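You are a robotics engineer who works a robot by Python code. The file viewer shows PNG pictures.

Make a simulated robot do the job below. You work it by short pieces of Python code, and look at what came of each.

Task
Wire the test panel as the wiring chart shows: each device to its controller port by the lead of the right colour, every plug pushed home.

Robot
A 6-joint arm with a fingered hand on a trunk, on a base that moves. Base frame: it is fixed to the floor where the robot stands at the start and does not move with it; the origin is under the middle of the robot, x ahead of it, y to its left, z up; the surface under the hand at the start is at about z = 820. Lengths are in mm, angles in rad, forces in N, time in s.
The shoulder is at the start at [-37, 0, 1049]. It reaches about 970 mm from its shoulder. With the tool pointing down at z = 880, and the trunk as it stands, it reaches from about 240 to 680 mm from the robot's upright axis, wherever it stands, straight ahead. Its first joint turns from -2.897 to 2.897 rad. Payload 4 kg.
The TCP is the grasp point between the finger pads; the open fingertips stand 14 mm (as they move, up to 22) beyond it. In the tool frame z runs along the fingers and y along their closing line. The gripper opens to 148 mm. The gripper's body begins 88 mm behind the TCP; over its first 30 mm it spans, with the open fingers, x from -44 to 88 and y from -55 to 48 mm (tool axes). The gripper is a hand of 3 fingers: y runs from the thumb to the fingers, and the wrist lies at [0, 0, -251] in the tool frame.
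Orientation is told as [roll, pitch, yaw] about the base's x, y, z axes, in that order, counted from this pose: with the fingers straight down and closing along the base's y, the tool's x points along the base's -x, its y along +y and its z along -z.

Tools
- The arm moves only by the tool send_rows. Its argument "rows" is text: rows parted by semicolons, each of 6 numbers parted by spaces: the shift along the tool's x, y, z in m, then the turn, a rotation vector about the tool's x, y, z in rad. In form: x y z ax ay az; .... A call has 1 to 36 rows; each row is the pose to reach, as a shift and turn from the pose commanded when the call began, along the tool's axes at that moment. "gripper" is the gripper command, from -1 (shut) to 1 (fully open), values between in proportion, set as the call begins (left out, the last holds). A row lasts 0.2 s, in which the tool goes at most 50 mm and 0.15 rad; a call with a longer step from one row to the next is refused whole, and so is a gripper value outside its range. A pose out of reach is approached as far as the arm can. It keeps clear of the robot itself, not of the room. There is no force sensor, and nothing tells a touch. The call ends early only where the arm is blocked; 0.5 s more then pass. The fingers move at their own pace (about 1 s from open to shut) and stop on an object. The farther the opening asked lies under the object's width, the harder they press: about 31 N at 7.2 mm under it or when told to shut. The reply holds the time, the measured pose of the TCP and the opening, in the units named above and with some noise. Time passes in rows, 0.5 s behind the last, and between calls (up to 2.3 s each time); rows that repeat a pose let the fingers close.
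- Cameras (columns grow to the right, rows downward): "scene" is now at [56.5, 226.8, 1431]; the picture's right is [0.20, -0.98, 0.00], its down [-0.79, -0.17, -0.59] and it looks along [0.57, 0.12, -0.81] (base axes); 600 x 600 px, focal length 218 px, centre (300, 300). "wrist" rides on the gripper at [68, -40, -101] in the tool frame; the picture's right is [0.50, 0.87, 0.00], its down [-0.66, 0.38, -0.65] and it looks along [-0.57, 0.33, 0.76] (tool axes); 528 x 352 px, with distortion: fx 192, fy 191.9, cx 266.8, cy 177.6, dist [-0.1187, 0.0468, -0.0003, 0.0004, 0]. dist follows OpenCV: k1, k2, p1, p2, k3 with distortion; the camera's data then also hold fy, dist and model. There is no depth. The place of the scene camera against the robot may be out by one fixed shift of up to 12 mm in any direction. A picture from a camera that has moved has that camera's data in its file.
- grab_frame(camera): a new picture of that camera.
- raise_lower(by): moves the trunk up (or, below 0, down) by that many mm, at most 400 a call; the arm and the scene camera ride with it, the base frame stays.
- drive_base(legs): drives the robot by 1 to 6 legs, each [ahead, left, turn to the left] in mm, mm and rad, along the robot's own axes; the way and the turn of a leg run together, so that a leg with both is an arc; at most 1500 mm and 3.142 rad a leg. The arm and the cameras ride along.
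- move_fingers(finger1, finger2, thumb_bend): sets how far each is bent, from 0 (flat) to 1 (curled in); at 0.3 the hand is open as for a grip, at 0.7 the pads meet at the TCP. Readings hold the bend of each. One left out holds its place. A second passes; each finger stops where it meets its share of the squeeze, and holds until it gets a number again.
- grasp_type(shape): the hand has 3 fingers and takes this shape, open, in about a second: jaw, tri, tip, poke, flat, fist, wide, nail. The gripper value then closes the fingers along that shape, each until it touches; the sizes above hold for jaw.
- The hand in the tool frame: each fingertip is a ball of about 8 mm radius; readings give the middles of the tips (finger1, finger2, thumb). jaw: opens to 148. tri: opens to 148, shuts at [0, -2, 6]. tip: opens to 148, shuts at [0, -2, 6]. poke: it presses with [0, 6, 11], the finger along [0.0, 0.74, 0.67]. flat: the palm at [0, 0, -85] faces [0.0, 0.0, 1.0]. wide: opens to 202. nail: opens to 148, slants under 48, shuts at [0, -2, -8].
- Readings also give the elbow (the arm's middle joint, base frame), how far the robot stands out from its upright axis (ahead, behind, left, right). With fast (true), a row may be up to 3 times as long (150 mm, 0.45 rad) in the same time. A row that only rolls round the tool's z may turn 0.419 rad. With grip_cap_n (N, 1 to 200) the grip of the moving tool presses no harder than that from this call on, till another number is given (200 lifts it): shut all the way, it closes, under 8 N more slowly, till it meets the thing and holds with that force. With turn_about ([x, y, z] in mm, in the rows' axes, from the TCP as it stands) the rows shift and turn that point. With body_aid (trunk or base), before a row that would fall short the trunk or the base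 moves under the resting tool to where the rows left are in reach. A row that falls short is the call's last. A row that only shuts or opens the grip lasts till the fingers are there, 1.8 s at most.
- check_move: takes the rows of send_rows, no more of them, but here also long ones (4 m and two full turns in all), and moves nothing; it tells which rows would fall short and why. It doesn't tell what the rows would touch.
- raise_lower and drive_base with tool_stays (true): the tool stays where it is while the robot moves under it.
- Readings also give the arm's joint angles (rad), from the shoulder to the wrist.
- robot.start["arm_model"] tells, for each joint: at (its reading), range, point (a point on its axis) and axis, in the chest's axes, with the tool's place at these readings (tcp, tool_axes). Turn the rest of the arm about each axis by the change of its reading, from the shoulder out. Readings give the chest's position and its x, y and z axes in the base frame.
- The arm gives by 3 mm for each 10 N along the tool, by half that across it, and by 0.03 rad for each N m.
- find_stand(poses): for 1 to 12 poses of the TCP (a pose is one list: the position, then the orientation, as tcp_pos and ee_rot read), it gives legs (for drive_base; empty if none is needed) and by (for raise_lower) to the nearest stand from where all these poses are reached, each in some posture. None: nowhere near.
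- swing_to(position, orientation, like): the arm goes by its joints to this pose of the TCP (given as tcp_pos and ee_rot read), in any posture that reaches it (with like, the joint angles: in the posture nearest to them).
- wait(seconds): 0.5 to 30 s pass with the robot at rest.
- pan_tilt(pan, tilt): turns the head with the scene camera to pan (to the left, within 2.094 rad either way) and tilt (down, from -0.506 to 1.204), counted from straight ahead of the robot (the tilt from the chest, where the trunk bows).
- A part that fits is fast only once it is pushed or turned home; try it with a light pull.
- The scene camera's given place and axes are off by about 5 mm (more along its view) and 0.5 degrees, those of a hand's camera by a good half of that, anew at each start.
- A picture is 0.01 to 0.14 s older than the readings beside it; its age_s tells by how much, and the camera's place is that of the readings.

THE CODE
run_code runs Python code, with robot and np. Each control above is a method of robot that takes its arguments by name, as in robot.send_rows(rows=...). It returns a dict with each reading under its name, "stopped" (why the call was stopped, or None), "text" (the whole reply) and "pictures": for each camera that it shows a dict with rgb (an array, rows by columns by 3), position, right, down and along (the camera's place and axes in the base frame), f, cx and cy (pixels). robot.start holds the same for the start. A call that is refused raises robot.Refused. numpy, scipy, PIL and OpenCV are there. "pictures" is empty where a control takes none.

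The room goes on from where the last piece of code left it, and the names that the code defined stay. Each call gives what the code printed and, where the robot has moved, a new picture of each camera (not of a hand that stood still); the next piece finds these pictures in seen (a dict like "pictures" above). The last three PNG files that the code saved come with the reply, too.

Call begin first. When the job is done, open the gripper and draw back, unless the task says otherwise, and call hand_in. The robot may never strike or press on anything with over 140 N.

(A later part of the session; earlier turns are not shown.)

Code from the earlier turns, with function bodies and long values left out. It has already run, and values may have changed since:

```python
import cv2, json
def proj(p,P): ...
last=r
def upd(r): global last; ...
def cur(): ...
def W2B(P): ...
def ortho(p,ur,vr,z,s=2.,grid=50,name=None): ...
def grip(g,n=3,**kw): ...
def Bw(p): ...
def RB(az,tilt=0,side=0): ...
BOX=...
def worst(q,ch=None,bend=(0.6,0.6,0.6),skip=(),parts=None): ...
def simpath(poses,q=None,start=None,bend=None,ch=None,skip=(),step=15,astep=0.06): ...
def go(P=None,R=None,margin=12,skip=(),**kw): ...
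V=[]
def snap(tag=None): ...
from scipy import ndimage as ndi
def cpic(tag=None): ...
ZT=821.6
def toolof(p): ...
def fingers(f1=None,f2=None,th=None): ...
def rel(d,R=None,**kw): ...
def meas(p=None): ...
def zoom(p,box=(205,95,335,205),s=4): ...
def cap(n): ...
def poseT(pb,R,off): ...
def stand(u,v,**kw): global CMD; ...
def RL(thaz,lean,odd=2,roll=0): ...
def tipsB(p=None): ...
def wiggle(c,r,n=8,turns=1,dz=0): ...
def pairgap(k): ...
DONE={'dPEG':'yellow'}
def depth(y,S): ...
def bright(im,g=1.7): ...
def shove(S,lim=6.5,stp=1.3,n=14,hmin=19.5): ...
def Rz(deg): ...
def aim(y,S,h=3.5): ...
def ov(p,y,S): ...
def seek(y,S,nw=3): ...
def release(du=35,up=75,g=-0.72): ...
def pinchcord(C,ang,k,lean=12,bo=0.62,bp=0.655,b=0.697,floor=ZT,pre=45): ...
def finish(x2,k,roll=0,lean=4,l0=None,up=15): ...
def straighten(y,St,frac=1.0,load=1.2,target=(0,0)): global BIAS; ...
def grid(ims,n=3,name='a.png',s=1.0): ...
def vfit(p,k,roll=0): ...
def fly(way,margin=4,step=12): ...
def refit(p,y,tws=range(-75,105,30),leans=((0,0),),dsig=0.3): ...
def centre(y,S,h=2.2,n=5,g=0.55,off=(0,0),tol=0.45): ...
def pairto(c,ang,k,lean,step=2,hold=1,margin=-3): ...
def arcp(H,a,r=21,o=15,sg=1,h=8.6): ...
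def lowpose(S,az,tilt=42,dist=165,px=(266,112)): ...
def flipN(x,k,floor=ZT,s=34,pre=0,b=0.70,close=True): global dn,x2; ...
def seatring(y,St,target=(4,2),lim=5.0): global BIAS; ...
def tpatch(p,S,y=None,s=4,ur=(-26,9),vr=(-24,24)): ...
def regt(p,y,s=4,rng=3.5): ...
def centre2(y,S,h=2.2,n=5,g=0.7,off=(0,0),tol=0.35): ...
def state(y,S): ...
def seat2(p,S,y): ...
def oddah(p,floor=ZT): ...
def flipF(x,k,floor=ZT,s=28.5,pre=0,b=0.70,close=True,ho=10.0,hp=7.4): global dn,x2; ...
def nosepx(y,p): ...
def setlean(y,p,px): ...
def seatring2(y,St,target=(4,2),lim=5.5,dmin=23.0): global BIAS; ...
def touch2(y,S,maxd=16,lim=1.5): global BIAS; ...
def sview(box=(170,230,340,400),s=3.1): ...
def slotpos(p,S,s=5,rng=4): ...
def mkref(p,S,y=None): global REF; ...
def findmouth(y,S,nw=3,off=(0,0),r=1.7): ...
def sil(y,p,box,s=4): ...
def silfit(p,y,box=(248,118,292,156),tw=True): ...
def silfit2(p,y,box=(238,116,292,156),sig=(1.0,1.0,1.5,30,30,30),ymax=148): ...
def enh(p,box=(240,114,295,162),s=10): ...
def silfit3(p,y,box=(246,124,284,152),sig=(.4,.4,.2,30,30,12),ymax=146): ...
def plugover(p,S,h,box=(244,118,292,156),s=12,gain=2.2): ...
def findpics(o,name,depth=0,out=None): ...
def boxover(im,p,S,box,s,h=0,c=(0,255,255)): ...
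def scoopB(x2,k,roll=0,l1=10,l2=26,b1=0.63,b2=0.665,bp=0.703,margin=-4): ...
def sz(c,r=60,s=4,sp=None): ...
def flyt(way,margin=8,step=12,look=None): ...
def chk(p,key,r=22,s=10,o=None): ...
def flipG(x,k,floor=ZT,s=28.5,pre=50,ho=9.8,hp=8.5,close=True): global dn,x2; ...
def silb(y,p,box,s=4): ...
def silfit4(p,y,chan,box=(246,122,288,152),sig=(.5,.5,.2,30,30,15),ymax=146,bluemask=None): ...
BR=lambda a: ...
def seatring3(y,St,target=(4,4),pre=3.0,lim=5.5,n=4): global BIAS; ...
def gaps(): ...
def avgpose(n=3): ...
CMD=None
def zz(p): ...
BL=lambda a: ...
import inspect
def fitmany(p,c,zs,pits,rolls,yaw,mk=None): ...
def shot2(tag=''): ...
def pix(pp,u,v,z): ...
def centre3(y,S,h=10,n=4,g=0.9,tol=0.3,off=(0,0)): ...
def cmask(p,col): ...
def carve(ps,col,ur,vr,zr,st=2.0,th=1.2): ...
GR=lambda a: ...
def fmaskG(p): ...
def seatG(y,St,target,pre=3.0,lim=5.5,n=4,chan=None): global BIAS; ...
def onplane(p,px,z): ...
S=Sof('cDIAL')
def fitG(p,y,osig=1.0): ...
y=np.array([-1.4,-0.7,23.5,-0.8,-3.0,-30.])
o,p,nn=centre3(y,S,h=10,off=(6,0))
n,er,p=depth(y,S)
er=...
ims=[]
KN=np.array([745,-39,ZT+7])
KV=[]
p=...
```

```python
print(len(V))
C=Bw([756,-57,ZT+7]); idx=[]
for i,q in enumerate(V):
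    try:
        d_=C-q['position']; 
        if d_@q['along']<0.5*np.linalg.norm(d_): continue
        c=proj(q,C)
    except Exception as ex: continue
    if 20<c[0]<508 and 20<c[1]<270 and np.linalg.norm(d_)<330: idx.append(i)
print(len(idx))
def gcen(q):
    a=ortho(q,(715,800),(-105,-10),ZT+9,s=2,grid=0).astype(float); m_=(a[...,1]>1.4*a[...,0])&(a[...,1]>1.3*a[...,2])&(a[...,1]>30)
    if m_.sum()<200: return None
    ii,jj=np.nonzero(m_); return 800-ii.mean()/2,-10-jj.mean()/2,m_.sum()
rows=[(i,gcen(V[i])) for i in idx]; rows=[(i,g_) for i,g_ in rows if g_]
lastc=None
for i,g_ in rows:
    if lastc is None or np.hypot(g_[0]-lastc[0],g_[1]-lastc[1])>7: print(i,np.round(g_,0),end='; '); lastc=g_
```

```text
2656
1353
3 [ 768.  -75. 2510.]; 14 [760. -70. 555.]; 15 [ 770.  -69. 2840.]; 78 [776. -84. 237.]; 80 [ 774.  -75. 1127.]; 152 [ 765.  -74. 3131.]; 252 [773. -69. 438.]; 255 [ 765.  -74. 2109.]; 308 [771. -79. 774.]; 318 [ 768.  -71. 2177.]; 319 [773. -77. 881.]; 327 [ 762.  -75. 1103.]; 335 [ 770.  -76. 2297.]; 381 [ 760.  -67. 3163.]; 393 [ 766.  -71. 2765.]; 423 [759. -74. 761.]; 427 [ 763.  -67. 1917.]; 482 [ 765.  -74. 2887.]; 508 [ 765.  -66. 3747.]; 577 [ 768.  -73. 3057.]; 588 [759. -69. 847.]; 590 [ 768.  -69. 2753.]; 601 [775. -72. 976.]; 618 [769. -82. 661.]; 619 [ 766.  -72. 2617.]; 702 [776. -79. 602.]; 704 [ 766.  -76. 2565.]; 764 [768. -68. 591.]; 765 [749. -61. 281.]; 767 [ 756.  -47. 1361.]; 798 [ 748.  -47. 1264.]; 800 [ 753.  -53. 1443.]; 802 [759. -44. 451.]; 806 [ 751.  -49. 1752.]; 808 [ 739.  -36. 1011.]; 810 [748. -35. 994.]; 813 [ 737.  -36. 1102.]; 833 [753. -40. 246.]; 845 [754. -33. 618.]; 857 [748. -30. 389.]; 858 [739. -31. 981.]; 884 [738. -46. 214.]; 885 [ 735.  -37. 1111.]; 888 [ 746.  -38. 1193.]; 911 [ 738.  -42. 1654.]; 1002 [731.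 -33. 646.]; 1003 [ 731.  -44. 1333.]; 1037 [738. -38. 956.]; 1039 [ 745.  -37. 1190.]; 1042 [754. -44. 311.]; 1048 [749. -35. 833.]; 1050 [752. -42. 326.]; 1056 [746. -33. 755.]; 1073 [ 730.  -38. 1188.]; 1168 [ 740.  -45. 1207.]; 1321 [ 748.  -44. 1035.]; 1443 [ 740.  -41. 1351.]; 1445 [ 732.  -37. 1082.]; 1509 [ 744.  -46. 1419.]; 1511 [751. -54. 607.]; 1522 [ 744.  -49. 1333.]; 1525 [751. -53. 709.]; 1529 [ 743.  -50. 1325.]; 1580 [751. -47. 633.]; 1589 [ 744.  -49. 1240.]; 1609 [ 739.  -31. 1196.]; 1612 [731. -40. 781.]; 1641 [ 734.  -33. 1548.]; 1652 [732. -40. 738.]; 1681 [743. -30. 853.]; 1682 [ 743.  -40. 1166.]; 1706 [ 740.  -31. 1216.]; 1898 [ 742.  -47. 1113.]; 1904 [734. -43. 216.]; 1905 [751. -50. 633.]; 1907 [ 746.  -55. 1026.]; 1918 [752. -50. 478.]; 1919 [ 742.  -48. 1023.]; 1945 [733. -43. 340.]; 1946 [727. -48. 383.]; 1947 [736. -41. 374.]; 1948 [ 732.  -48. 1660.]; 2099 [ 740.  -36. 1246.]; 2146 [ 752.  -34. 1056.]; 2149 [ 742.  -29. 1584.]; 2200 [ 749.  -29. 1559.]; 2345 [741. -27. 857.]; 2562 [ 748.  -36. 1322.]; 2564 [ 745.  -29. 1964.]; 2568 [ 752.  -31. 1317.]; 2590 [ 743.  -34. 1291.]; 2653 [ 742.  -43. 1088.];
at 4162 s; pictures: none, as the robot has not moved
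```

```python
ims=[]
def kcrop(i,z=ZT+8):
    q=V[i]; a=bright(ortho(q,(720,800),(-100,-15),z,s=3.6,grid=20),1.3).copy(); cp=W2B(q['position'])
    cv2.putText(a,'%d cam %d,%d,%d'%(i,*cp),(4,a.shape[0]-6),0,0.45,(255,255,255),1); return a
good=dict(rows)
sel=[i for i in (152,255,482,577,619,704) ]+[i for i in range(755,815) if i in idx][::3]
print(sel)
ims=[kcrop(i) for i in sel[:30]]
grid(ims,6)
```

```text
[152, 255, 482, 577, 619, 704, 755, 758, 761, 764, 768, 775, 778, 781, 784, 787, 790, 795, 798, 801, 805, 808, 812]
at 4162 s; pictures: a.png
```

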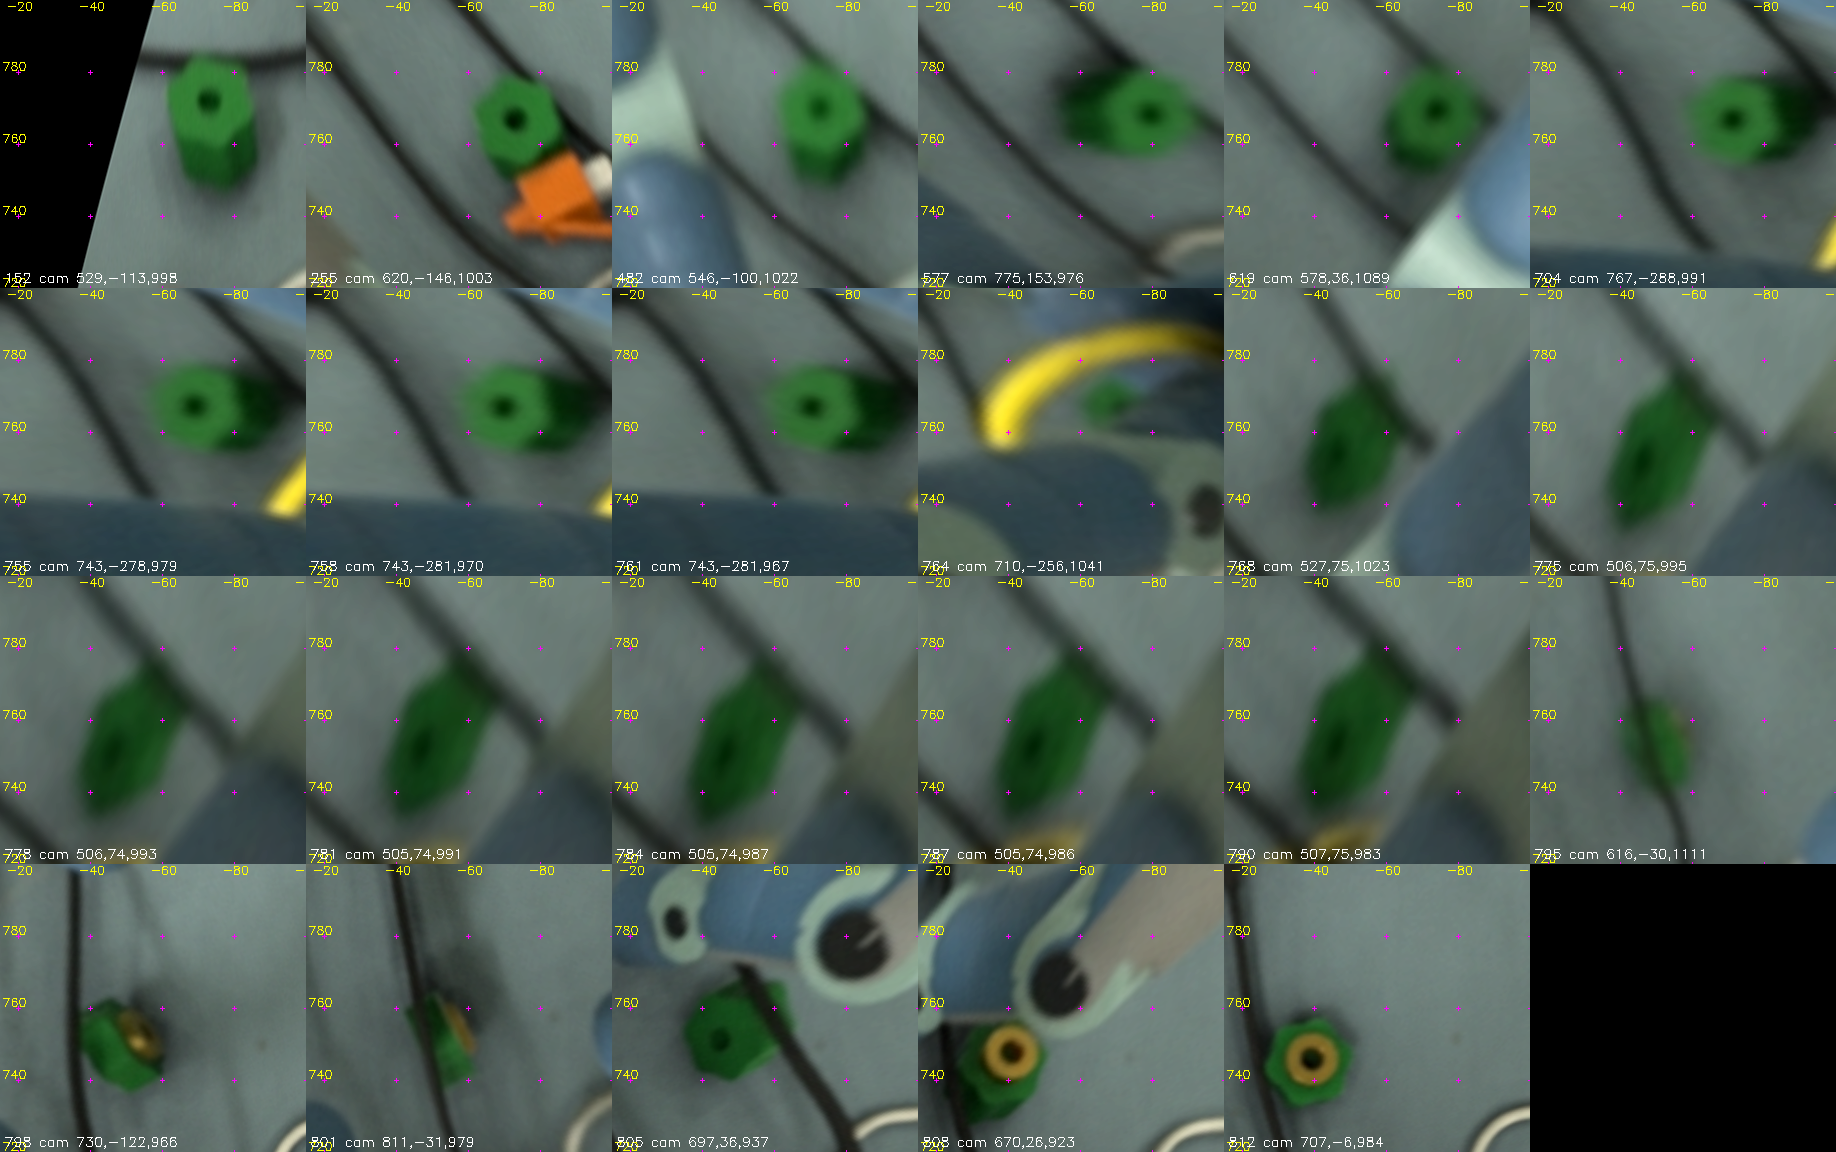

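```python
BOX.pop('knob')
PO=np.array([0,10.5,6.])
def kpose(c,thaz,lean): R=RL(thaz,lean,2); return poseT(np.array(c,float),R,PO),R
bend=(0.61,0.61,1.0)
seq=[((760,-45,ZT+130),-40,0),((760,-45,ZT+130),-130,0),((760,-45,ZT+130),-250,0),((745,-39,ZT+50),110,38),((745,-39,ZT+9),110,38),((760,-70,ZT+35),110,38),((775,-100,ZT+35),110,-45),((775,-100,ZT+13),110,-45),((775,-100,ZT+50),110,-45),((775,-100,ZT+50),110,40),((775,-100,ZT+11.5),110,40),((770,-80,ZT+35),110,40),((767,-73,ZT+35),130,-40),((767,-73,ZT+9),130,-40)]
q=None; st_=None
for c,th_,l in seq:
    P,R=kpose(c,th_,l); s=simpath([(P,R)],q=q,start=st_,bend=bend); q=s['q']; st_=(P,R)
    s2=worst(q,None,bend,('table',)); print(np.round(np.array(c)-[0,0,ZT]),th_,l,s['ok'],s['clear'],s.get('jm'),s.get('dq'),s2,np.round(q,1))
```

```text
[760. -45. 130.] -40 0 True (38.7, 'fan', 'finger') 0.29 0.03 (82.0, 'wall', 'link') [ 0.3  0.9  0.   1.2  0.   1.  -2.7]
[760. -45. 130.] -130 0 True (78.0, 'wall', 'finger') 0.34 0.06 (81.3, 'wall', 'finger') [ 0.3  0.8  0.   1.3  0.   1.  -1.2]
[760. -45. 130.] -250 0 True (65.0, 'wall', 'cam') 1.04 0.06 (65.0, 'wall', 'cam') [0.2 0.8 0.  1.3 0.  1.  1. ]
[745. -39.  50.] 110 38 True (36.9, 'pegc', 'finger') 0.38 0.1 (36.9, 'pegc', 'finger') [0.4 1.3 0.  0.6 0.5 1.6 0.7]
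[745. -39.   9.] 110 38 True (1.5, 'table', 'tip') 0.39 0.04 (13.6, 'chart', 'upper') [0.4 1.4 0.  0.5 0.5 1.6 0.7]
[760. -70.  35.] 110 38 False (-11.2, 'chart', 'elbow') 0.29075861012209026 None (-26.3, 'chart', 'elbow') [0.4 1.5 0.  0.2 0.5 1.8 0.8]
[ 775. -100.   35.] 110 -45 False (1000000000.0,) 9 None (-15.8, 'chart', 'elbow') [0.4 1.5 0.  0.2 0.4 1.8 0.8]
[ 775. -100.   13.] 110 -45 False (6.2, 'table', 'finger') 0.61 1.85 (41.2, 'board', 'finger') [ 0.1  1.1  0.   1.5 -1.4  0.7  2.4]
[ 775. -100.   50.] 110 -45 True (18.5, 'table', 'finger') 0.63 0.03 (58.3, 'pegc', 'finger') [ 0.1  1.   0.   1.5 -1.4  0.7  2.3]
[ 775. -100.   50.] 110 40 False (32.0, 'wall', 'cam') 0.4303870293267833 None (36.5, 'chart', 'upper') [0.4 1.4 0.  0.5 0.3 1.6 0.7]
[ 775. -100.   12.] 110 40 False (1000000000.0,) 9 None (20.9, 'chart', 'elbow') [0.5 1.4 0.  0.5 0.5 1.7 0.7]
[770. -80.  35.] 110 40 False (1000000000.0,) 9 None (6.8, 'board', 'finger') [0.5 1.4 0.  0.5 0.5 1.7 0.7]
[767. -73.  35.] 130 -40 False (1000000000.0,) 9 None (21.9, 'chart', 'upper') [0.5 1.4 0.  0.5 0.4 1.7 0.7]
[767. -73.   9.] 130 -40 False (3.8, 'table', 'tip') 0.44 2.3 (20.4, 'fan', 'finger') [ 0.1  1.   0.   1.7 -1.9  0.5  2.6]
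at 4162 s; pictures: none, as the robot has not moved
```

```python
go(Bw([760,10,1000]),RB(60,0),show=False); go(Bw([740,60,1130]),RB(-30,0),show=False); go(Bw([740,90,1130]),RB(-130,0),show=False)
stand(162,-70); upd(robot.pan_tilt(pan=-0.3,tilt=0.95)); print(np.round(W2B(cur()[0]),0))
seq=[((760,-60,ZT+130),110,0),((745,-39,ZT+50),110,38),((745,-39,ZT+9),110,38),((750,-50,ZT+35),110,38),((765,-75,ZT+35),110,0),((765,-75,ZT+35),110,-45),((765,-75,ZT+13),110,-45),((765,-75,ZT+50),110,-45),((765,-75,ZT+50),110,40),((765,-75,ZT+11.5),110,40),((765,-75,ZT+35),110,40),((767,-73,ZT+35),130,-40),((767,-73,ZT+9),130,-40)]
def testseq(seq):
    q=None; st_=None
    for c,th_,l in seq:
        P,R=kpose(c,th_,l); s=simpath([(P,R)],q=q,start=st_,bend=bend); q=s['q']; st_=(P,R)
        s2=worst(q,None,bend,('table',)); print(np.round(np.array(c)-[0,0,ZT]),th_,l,s['ok'],s['clear'],s.get('jm'),s.get('dq'),s2,np.round(q,1))
testseq(seq)
```

```text
stand [164.7 -66.    0.2] None []
[ 742.  -89. 1130.]
[760. -60. 130.] 110 0 True (65.0, 'wall', 'cam') 0.79 0.03 (65.0, 'wall', 'cam') [-0.   0.8  0.   1.4 -0.   0.9  1.3]
[745. -39.  50.] 110 38 True (36.9, 'pegc', 'finger') 0.71 0.07 (36.9, 'pegc', 'finger') [0.2 1.1 0.  1.1 0.6 1.3 0.8]
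[745. -39.   9.] 110 38 True (1.5, 'table', 'tip') 0.72 0.03 (16.2, 'board', 'finger') [0.2 1.2 0.  1.  0.6 1.3 0.7]
[750. -50.  35.] 110 38 True (14.5, 'table', 'tip') 0.7 0.02 (29.9, 'board', 'finger') [0.2 1.2 0.  1.  0.6 1.3 0.7]
[765. -75.  35.] 110 0 True (27.4, 'table', 'tip') 0.75 0.07 (45.7, 'board', 'finger') [-0.   0.9  0.   1.4 -0.   0.8  1.2]
[765. -75.  35.] 110 -45 True (28.2, 'table', 'finger') 0.6 0.1 (40.2, 'pegc', 'finger') [-0.3  1.   0.   1.5 -1.1  0.9  2.4]
[765. -75.  13.] 110 -45 True (6.2, 'table', 'finger') 0.57 0.02 (32.7, 'board', 'finger') [-0.3  1.1  0.   1.4 -1.1  0.9  2.4]
[765. -75.  50.] 110 -45 True (18.5, 'table', 'finger') 0.59 0.03 (47.9, 'pegc', 'finger') [-0.3  1.   0.   1.5 -1.1  0.9  2.4]
[765. -75.  50.] 110 40 True (29.3, 'wall', 'cam') 0.56 0.11 (29.3, 'wall', 'cam') [0.2 1.2 0.  0.9 0.6 1.4 0.8]
[765. -75.  12.] 110 40 True (3.9, 'table', 'tip') 0.57 0.03 (29.3, 'wall', 'wrist') [0.2 1.3 0.  0.8 0.6 1.4 0.8]
[765. -75.  35.] 110 40 True (15.7, 'table', 'tip') 0.57 0.03 (29.3, 'wall', 'cam') [0.2 1.3 0.  0.8 0.6 1.4 0.8]
[767. -73.  35.] 130 -40 True (25.6, 'table', 'tip') 0.57 0.16 (35.0, 'fan', 'finger') [-0.2  0.9  0.   1.7 -1.5  0.6  2.4]
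[767. -73.   9.] 130 -40 True (3.8, 'table', 'tip') 0.52 0.03 (20.4, 'fan', 'finger') [-0.2  1.   0.   1.7 -1.5  0.6  2.5]
at 4173 s; pictures: scene, wrist
```

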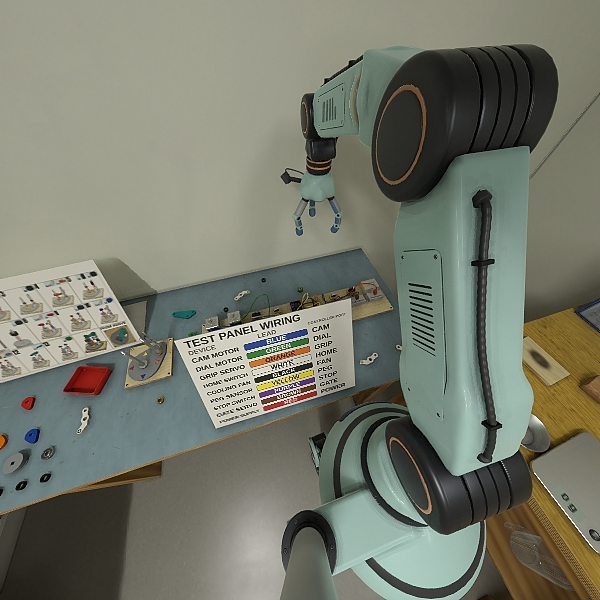

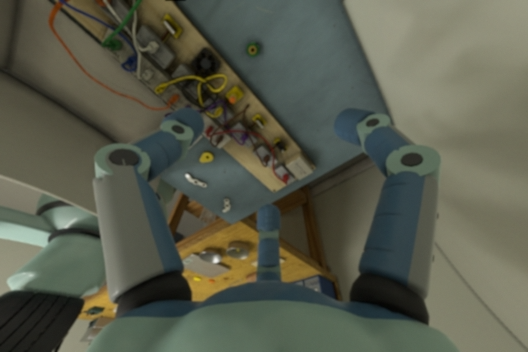

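```python
ims=[]
go(*kpose((760,-55,ZT+130),110,0),show=False)
cap(8); fingers(0.55,0.55,1.0); fingers(0.60,0.60,None); print(np.round(last['fingertips'],1),last['bend'])
def kfind(p,z=12.0,c=(745,-39),col='brass',s=5):
    a=ortho(p,(c[0]-25,c[0]+25),(c[1]-25,c[1]+25),ZT+z,s=s,grid=0); f=a.astype(float); r,g,b=f[...,0],f[...,1],f[...,2]
    m_=((r>1.15*g)&(r>1.8*b)) if col=='brass' else ((g>1.4*r)&(g>1.3*b))
    m_=ndi.binary_fill_holes(ndi.binary_closing(m_,iterations=3)); ii,jj=np.nonzero(m_)
    cc=np.array([c[0]+25-ii.mean()/s,c[1]+25-jj.mean()/s]); print('knob',np.round(cc,1),'dia',round(2*np.sqrt(m_.sum()/np.pi)/s,1))
    ims.append(cv2.resize(bright(ortho(p,(c[0]-25,c[0]+25),(c[1]-25,c[1]+25),ZT+z,s=8,grid=10),1.4),(400,400))); return cc
go(*kpose((745,-39,ZT+60),110,0),hold=3,show=False); p=cpic(); c1=kfind(p); ims.append(p['rgb'].copy())
go(*kpose((745,-39,ZT+45),110,36),hold=3,show=False,astep=0.08); p=cpic(); c2=kfind(p); ims.append(p['rgb'].copy()); print(np.round(tipsB(p),1))
grid(ims,4)
```

```text
[[ 23.1  13.1   6.3]
 [-22.7  13.5   5.9]
 [  0.1   0.6  -9.2]] [0.6, 0.6, 0.67]
knob [743.7 -40.6] dia 11.2
knob [741.7 -41.5] dia 8.5
[[767.5 -32.3 865.5]
 [724.7 -48.6 865.6]
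 [758.3 -75.3 892.7]]
at 4181 s; pictures: scene, wrist, a.png
```

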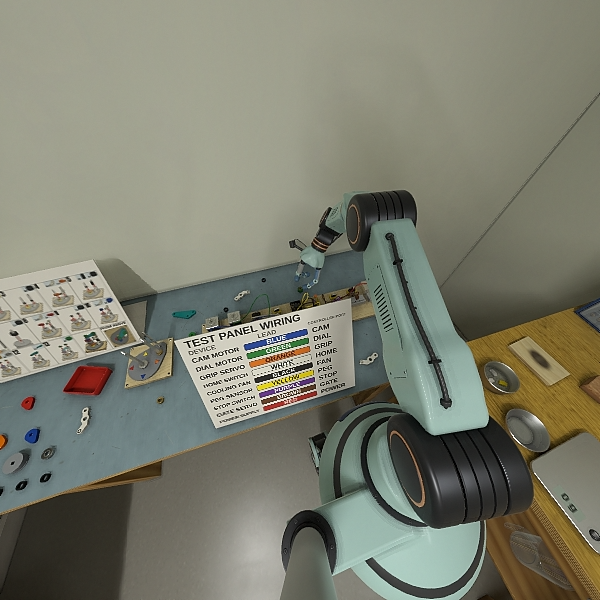

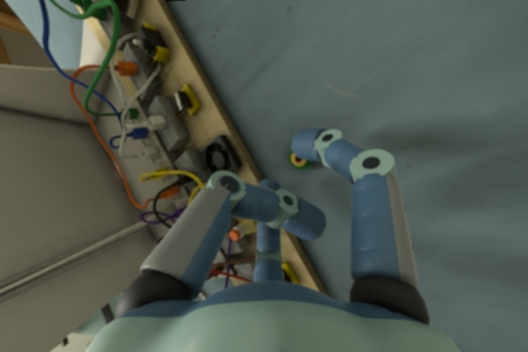

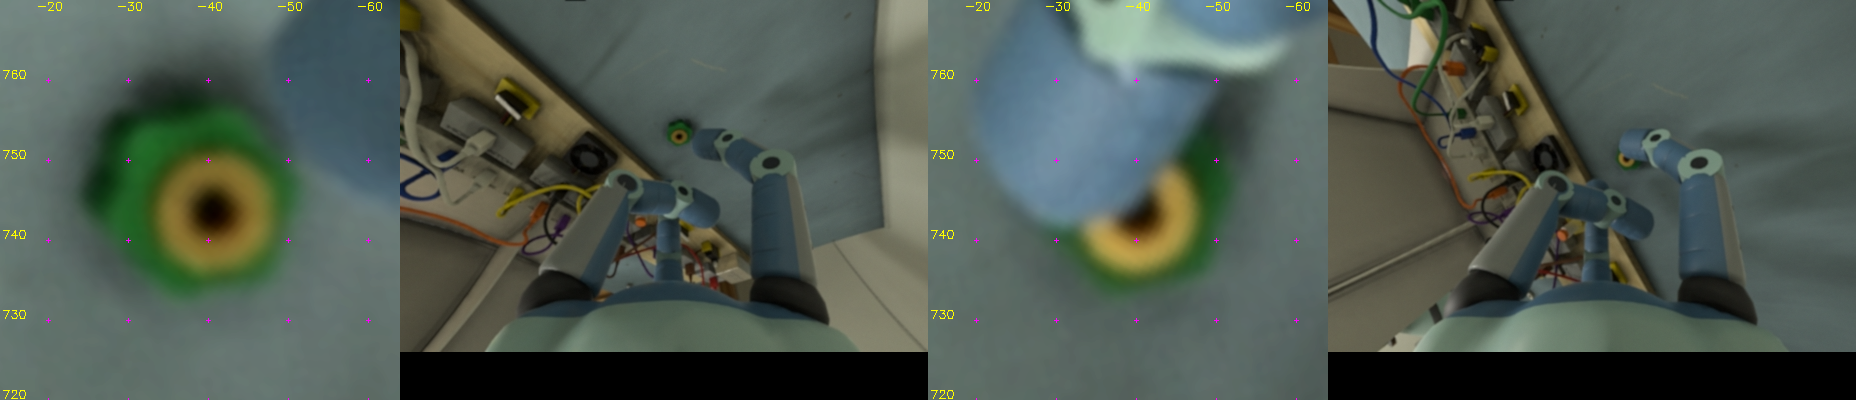

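```python
ims=[]
print(np.round(last['fingertips'],1),last['bend'])
def poB(p): Pt,Rt=toolof(p); a=W2B(Pt+Rt@PO); a[2]=(meas(p)[0]+Rt@PO)[2]; return a
def kshot(tag=''):
    p=cpic(); ims.append(bright(zoom(p,(225,105,345,205),4.5),1.4)); print(tag,np.round(tipsB(p)-[0,0,ZT],1)[:2].tolist(),last['bend'],pairgap(2)); return p
fingers(0.606,0.606,1.0); p=cpic()
tgt=np.array([743.8,-40.2,ZT+20]); go(CMD[0]+Bw(tgt-poB(p)),step=5,hold=3,show=False,margin=3); p=kshot('20'); print(np.round(poB(p),1))
tgt[2]=ZT+9.3; go(CMD[0]+Bw(tgt-poB(p)),step=2,hold=3,show=False,margin=-2); p=kshot('9'); print(np.round(poB(p),1)); kfind(p)
grid(ims,3)
```

```text
[[ 23.1  13.1   6.3]
 [-22.7  13.5   5.9]
 [ -0.4  27.5 -37.5]] [0.6, 0.6, 1.0]
20 [[765.6, -34.2, 18.5], [722.8, -50.4, 18.6]] [0.6, 0.6, 1.0] 45.8
[742.7 -40.3 841.8]
9 [[765.8, -35.7, 8.0], [723.9, -51.1, 9.0]] [0.6, 0.61, 1.0] 44.6
[744.8 -40.6 830.8]
knob [744.2 -41.3] dia 12.9
at 4187 s; pictures: scene, wrist, a.png
```

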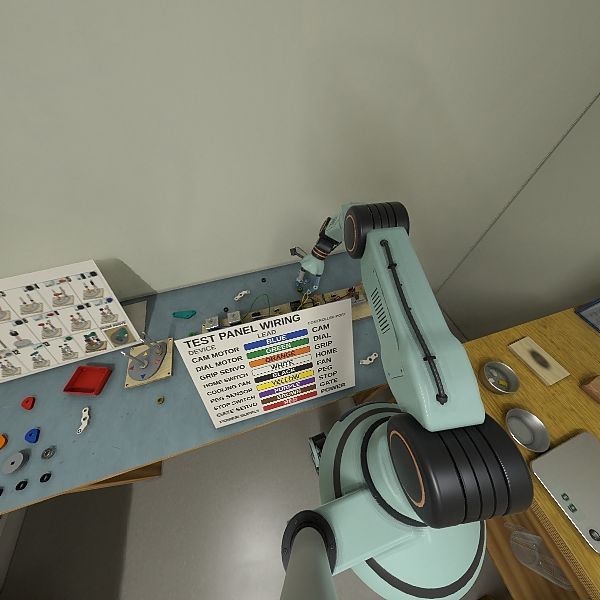

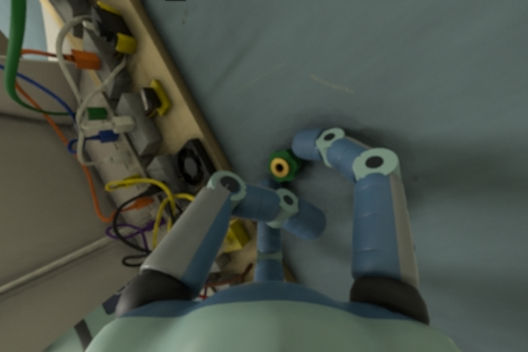

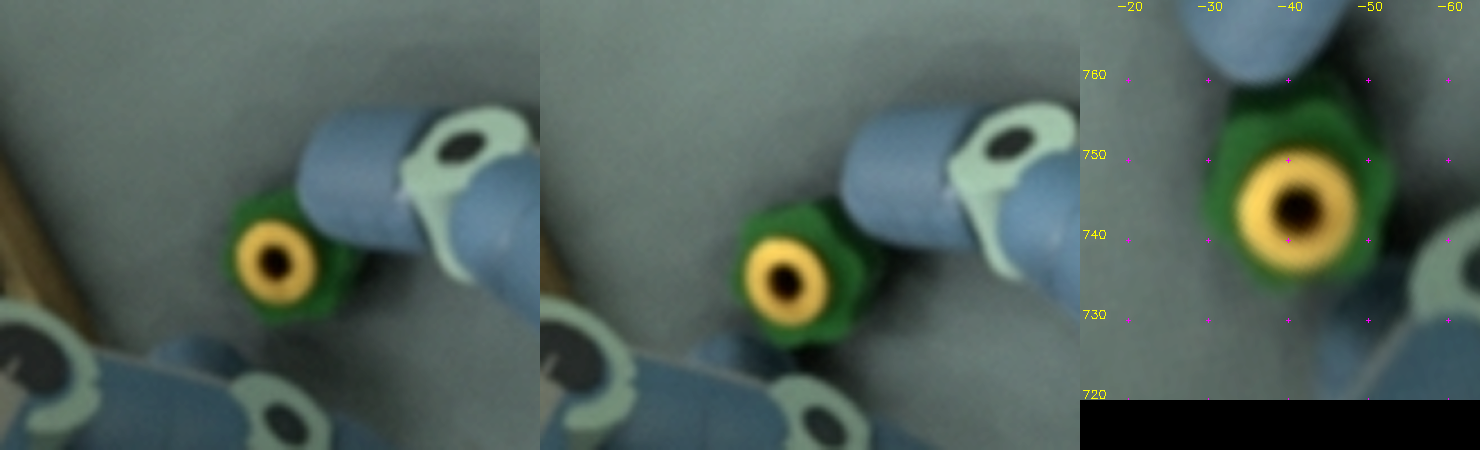

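```python
import inspect
ims=[]
p=kshot('before'); ims.append(cv2.resize(np.asarray(p['rgb']),None,fx=1.5,fy=1.5))
print(poB(p)-[0,0,ZT])
grid(ims,2)
```

```text
before [[765.8, -35.7, 8.0], [723.9, -51.1, 9.0]] [0.6, 0.61, 1.0] 44.6
[744.8 -40.6   9.2]
at 4187 s; pictures: a.png
```

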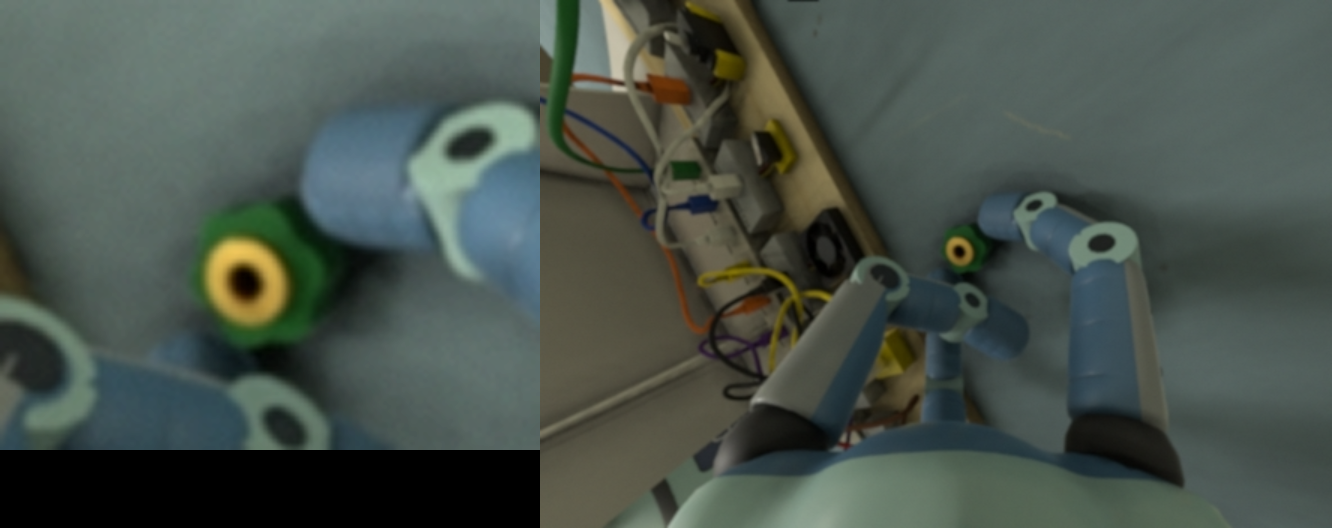

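```python
ims=[]
fingers(0.625,0.625,None); kshot('a')
fingers(0.645,0.645,None); kshot('b')
grid(ims,2)
```

```text
a [[763.1, -35.4, 8.2], [725.7, -48.8, 7.4]] [0.62, 0.62, 1.0] 39.7
b [[761.5, -33.8, 7.8], [727.1, -45.9, 8.8]] [0.63, 0.63, 1.0] 36.4
at 4189 s; pictures: scene, wrist, a.png
```

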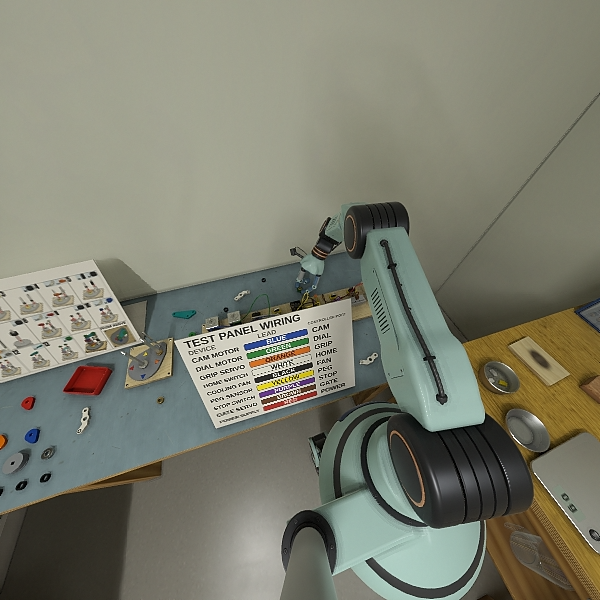

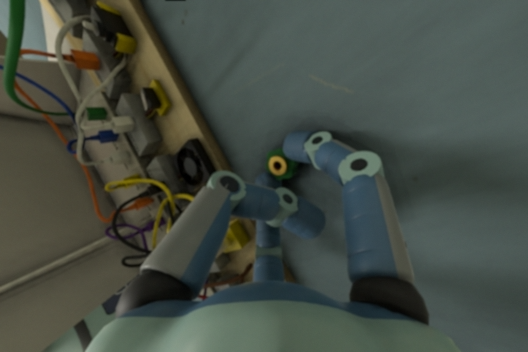

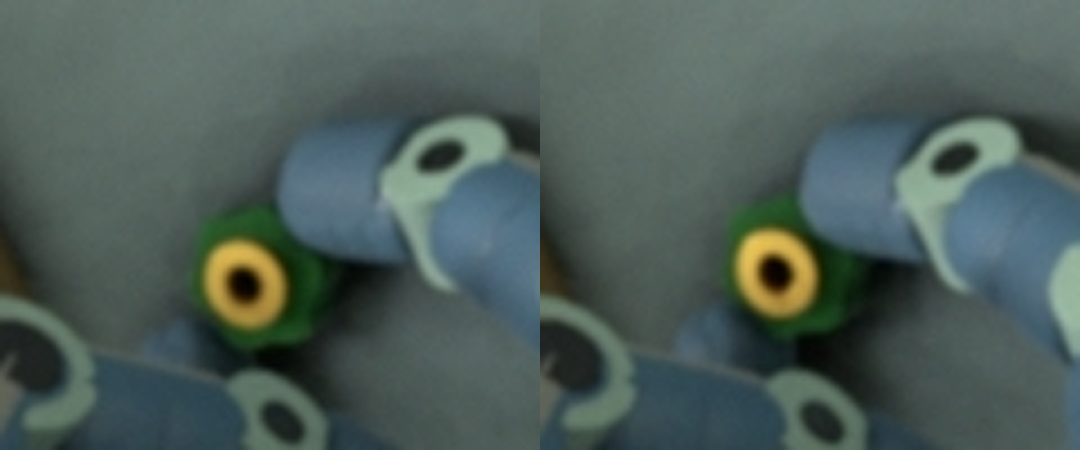

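```python
ims=[]
rel([0,0,4],hold=1,show=False); rel([0,0,6],hold=2,show=False); p=kshot('lift10'); print(poB(p)-[0,0,ZT])
grid(ims,2)
```

```text
lift10 [[762.1, -33.0, 18.4], [727.8, -45.1, 19.4]] [0.63, 0.63, 1.0] 36.4
[745.2 -40.2  19.4]
at 4191 s; pictures: scene, wrist, a.png
```

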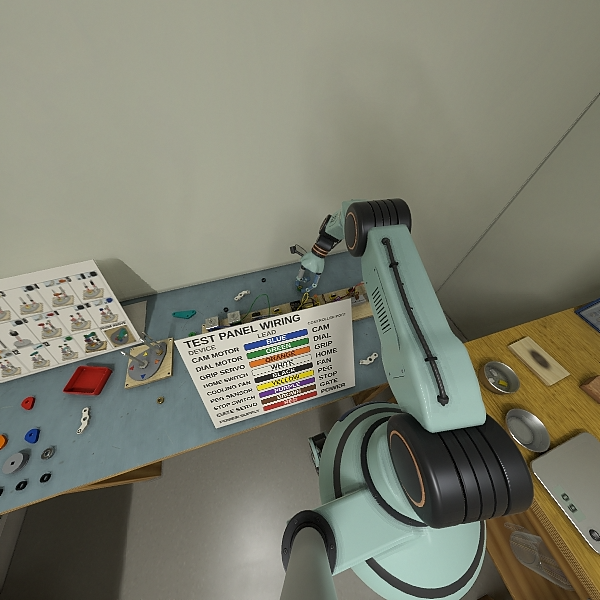

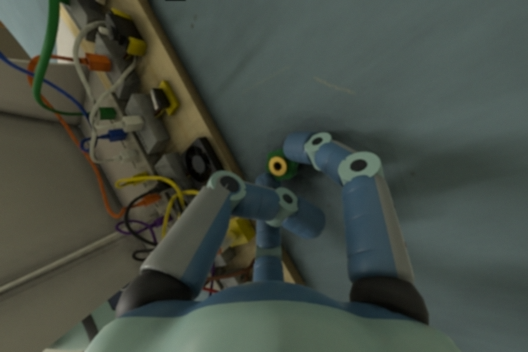

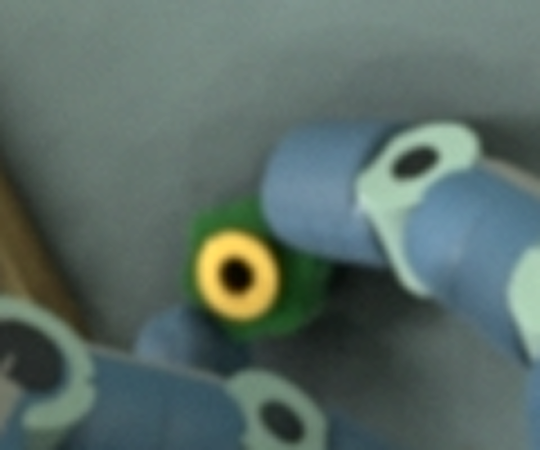

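```python
ims=[]
go(*kpose((745,-40.5,ZT+30),110,36),hold=0,show=False,margin=4,step=8)
go(*kpose((765,-75,ZT+30),110,30),hold=1,show=False,margin=4,step=10,astep=0.08)
p=kshot('over')
go(*kpose((765,-75,ZT+30),110,-10),hold=1,show=False,margin=8,step=15,astep=0.08)
p=kshot('mid')
go(*kpose((765,-75,ZT+30),110,-45),hold=2,show=False,margin=8,step=15,astep=0.08)
p=kshot('turned'); print(poB(p)-[0,0,ZT])
grid(ims,3)
```

```text
over [[782.9, -68.2, 29.1], [748.5, -80.3, 30.0]] [0.63, 0.63, 0.99] 36.4
mid [[783.2, -67.6, 28.4], [748.7, -79.1, 28.7]] [0.63, 0.63, 0.99] 36.4
turned [[783.1, -69.5, 29.7], [748.6, -81.0, 29.3]] [0.63, 0.63, 0.99] 36.4
[765.1 -76.8  30.3]
at 4197 s; pictures: scene, wrist, a.png
```

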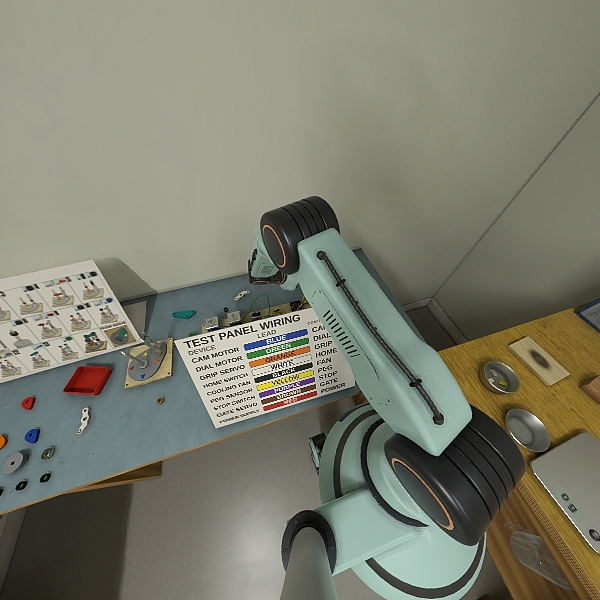

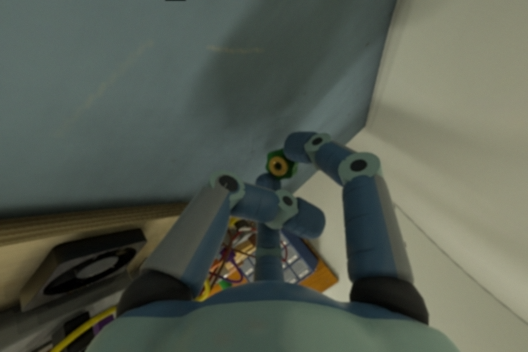

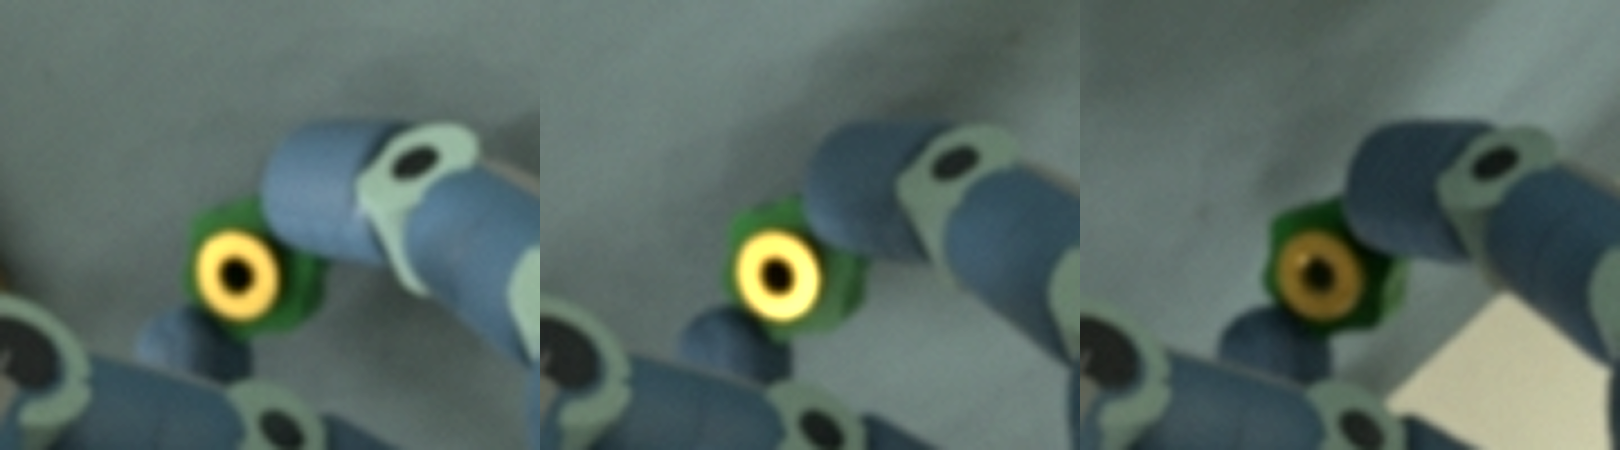

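```python
bend=np.array(last['bend'])
testseq([((765,-75,ZT+30),110,-53),((765,-75,ZT+12),110,-53),((765,-75,ZT+12),110,-50)])
```

```text
[765. -75.  30.] 110 -53 True (14.3, 'table', 'finger') 0.49 0.04 (34.1, 'fan', 'palm') [-0.3  1.1  0.   1.4 -1.2  1.   2.5]
[765. -75.  12.] 110 -53 True (-3.7, 'table', 'finger') 0.47 0.02 (24.2, 'fan', 'palm') [-0.3  1.1  0.   1.4 -1.2  1.   2.5]
[765. -75.  12.] 110 -50 True (-0.5, 'table', 'finger') 0.51 0.05 (27.2, 'fan', 'palm') [-0.3  1.1  0.   1.4 -1.2  1.   2.5]
at 4197 s; pictures: none, as the robot has not moved
```

```python
testseq([((765,-75,ZT+12),110,-46)])
ims=[]
go(*kpose((765,-75,ZT+17),110,-46),hold=2,show=False,margin=3,step=6)
p=kshot('17'); print(poB(p)-[0,0,ZT])
go(*kpose((765,-75,ZT+13.5),110,-46),hold=2,show=False,margin=2,step=3)
p=kshot('13.5'); print(poB(p)-[0,0,ZT])
grid(ims,3)
```

```text
[765. -75.  12.] 110 -46 True (3.8, 'table', 'finger') 0.56 0.02 (31.9, 'fan', 'palm') [-0.3  1.1  0.   1.4 -1.2  0.9  2.4]
17 [[783.7, -69.9, 16.8], [749.2, -81.5, 16.6]] [0.63, 0.63, 1.0] 36.4
[766.  -76.3  17.5]
13.5 [[783.7, -69.7, 13.7], [749.1, -81.1, 13.4]] [0.63, 0.63, 0.99] 36.4
[765.9 -75.8  14.3]
at 4199 s; pictures: scene, wrist, a.png
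```

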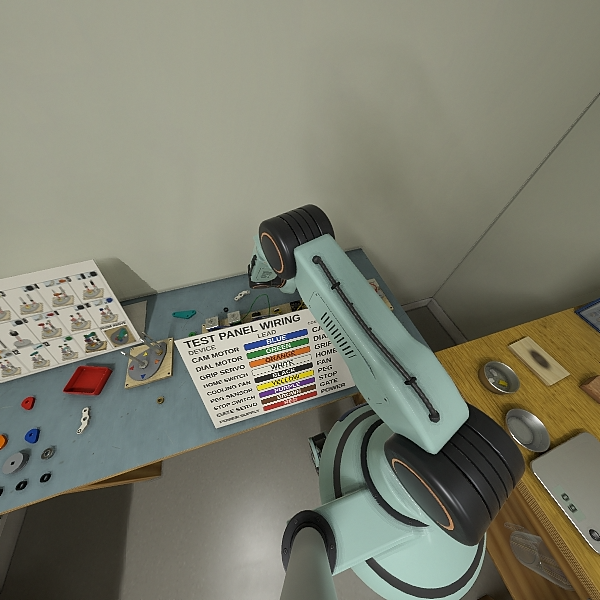

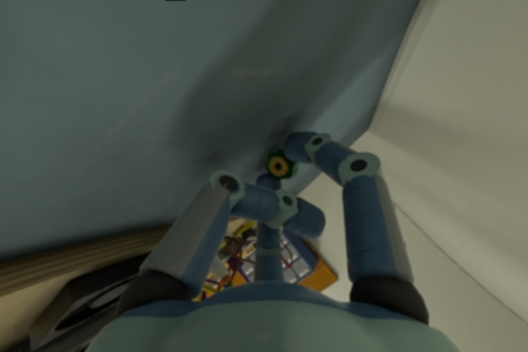

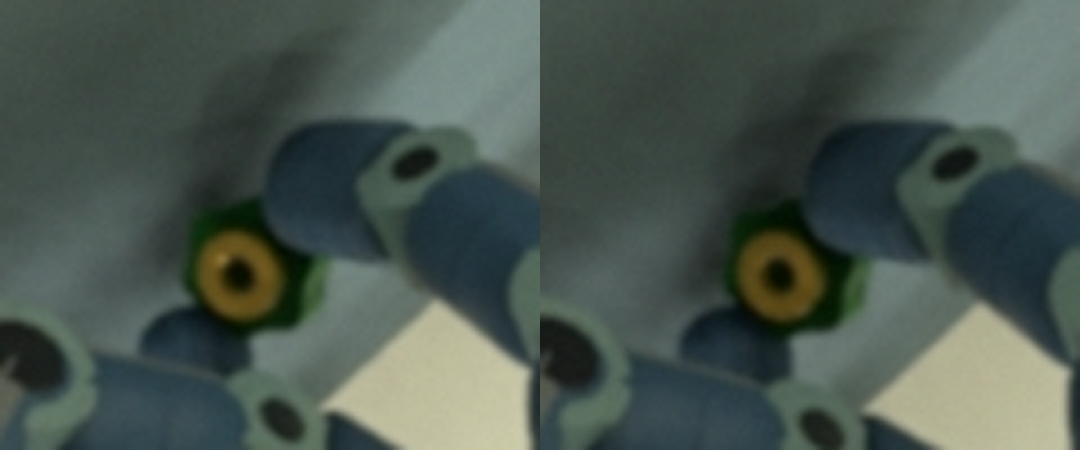

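```python
ims=[]
rel([0,0,-1.2],hold=2,show=False); p=kshot('12.3'); print(poB(p)-[0,0,ZT])
fingers(0.615,0.615,None); p=kshot('eased')
grid(ims,3)
```

```text
12.3 [[782.6, -69.6, 12.5], [747.2, -81.1, 12.4]] [0.63, 0.63, 0.99] 37.2
[764.  -75.7  13.2]
eased [[786.1, -69.5, 13.6], [744.6, -84.4, 13.8]] [0.61, 0.61, 1.0] 44.0
at 4201 s; pictures: scene, wrist, a.png
```

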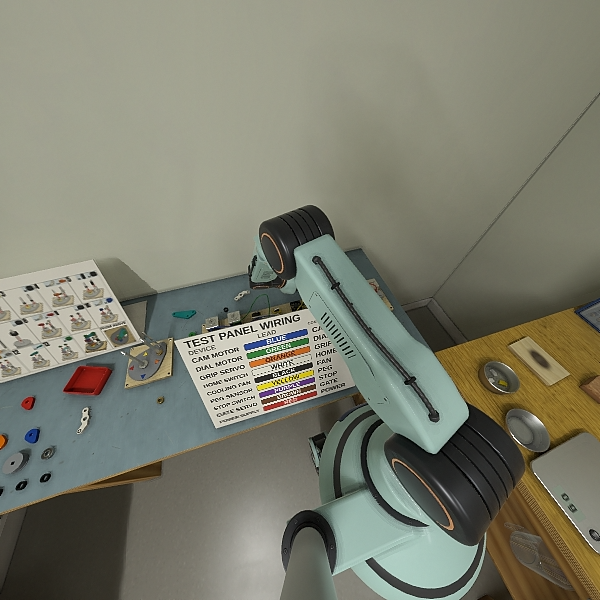

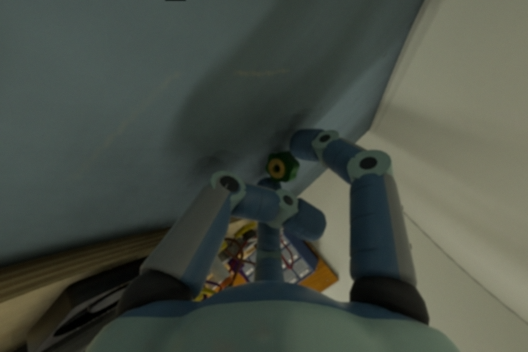

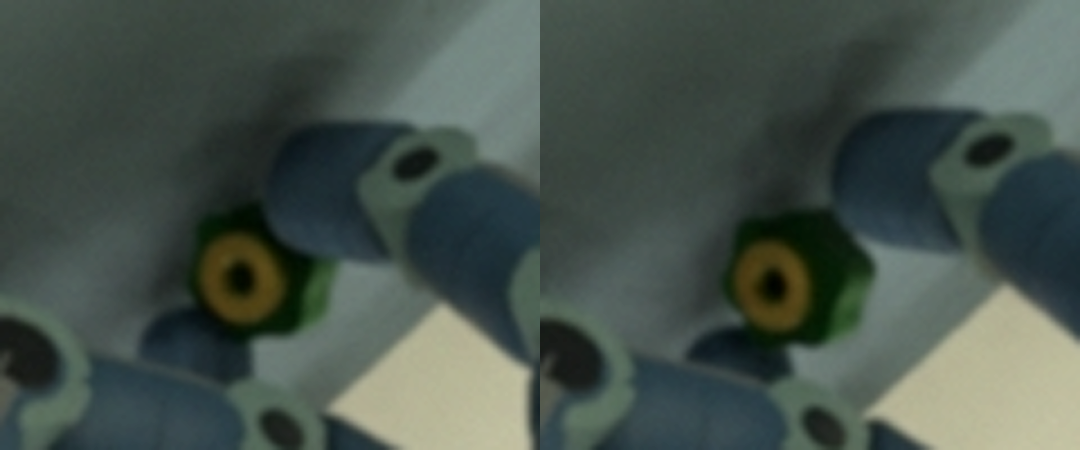

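```python
ims=[]
fingers(0.6,0.6,None); p=kshot('open1')
fingers(0.585,0.585,None); p=kshot('open2')
grid(ims,3)
```

```text
open1 [[787.0, -69.7, 14.0], [744.6, -85.3, 14.6]] [0.6, 0.6, 1.0] 45.2
open2 [[790.5, -69.1, 15.3], [742.2, -87.5, 16.5]] [0.58, 0.58, 1.0] 51.7
at 4203 s; pictures: scene, wrist, a.png
```

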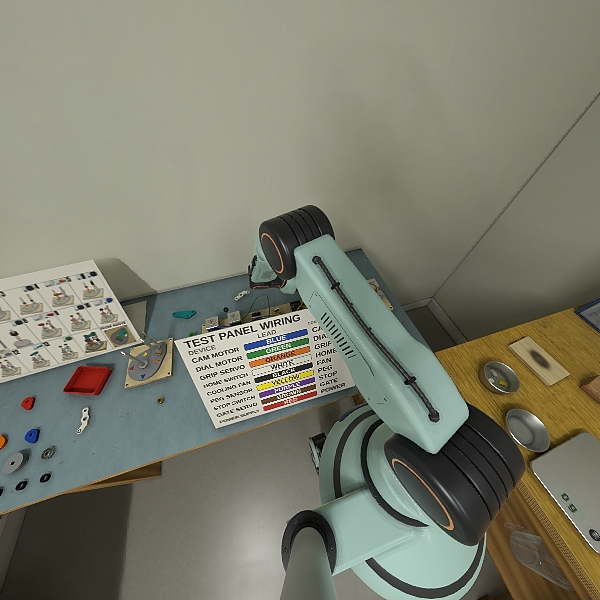

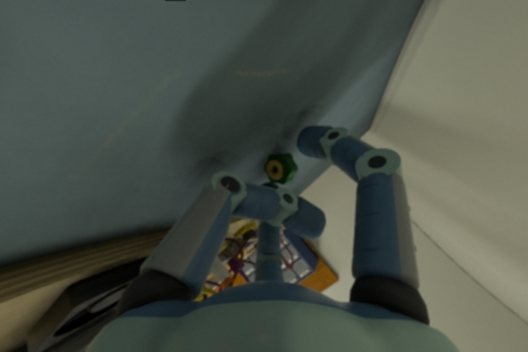

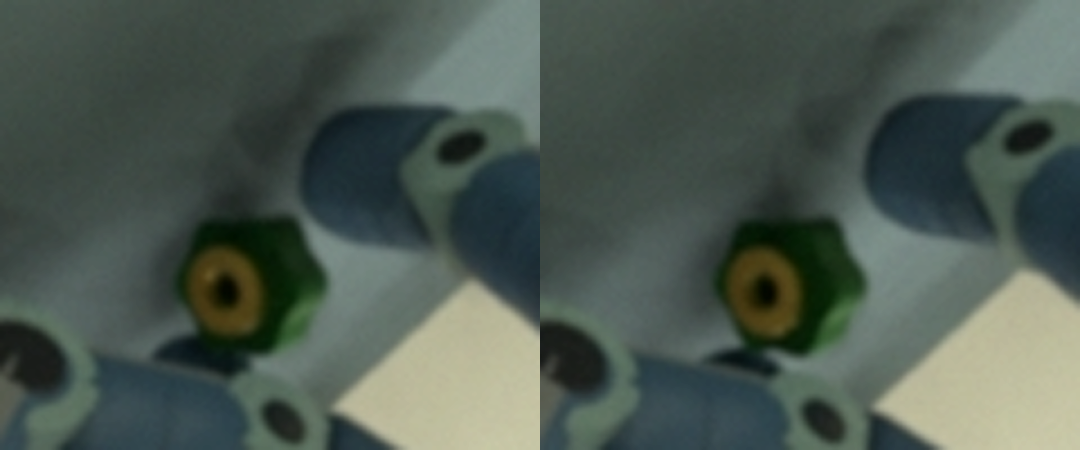

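```python
ims=[]
pk1=cpic()
rel([0,0,8],hold=0,show=False,step=4); rel([0,0,22],hold=2,show=False,step=10); pk2=kshot('up')
go(*kpose((765,-75,ZT+48),110,0),hold=3,show=False,margin=8,step=15,astep=0.1); pk3=kshot('0')
go(*kpose((765,-75,ZT+48),110,40),hold=3,show=False,margin=8,step=15,astep=0.1); pk4=kshot('40')
for p in (pk2,pk3,pk4):
    ims.append(cv2.resize(bright(ortho(p,(735,795),(-105,-45),ZT+11,s=8,grid=10),1.6),(480,480)))
grid(ims,3)
```

```text
up [[790.9, -69.4, 44.9], [742.6, -87.9, 46.1]] [0.58, 0.58, 1.0] 51.7
0 [[791.2, -68.5, 48.3], [743.1, -87.5, 48.5]] [0.58, 0.58, 1.0] 51.7
40 [[790.4, -68.7, 46.6], [742.2, -87.6, 45.9]] [0.58, 0.58, 1.0] 51.7
at 4210 s; pictures: scene, wrist, a.png
```

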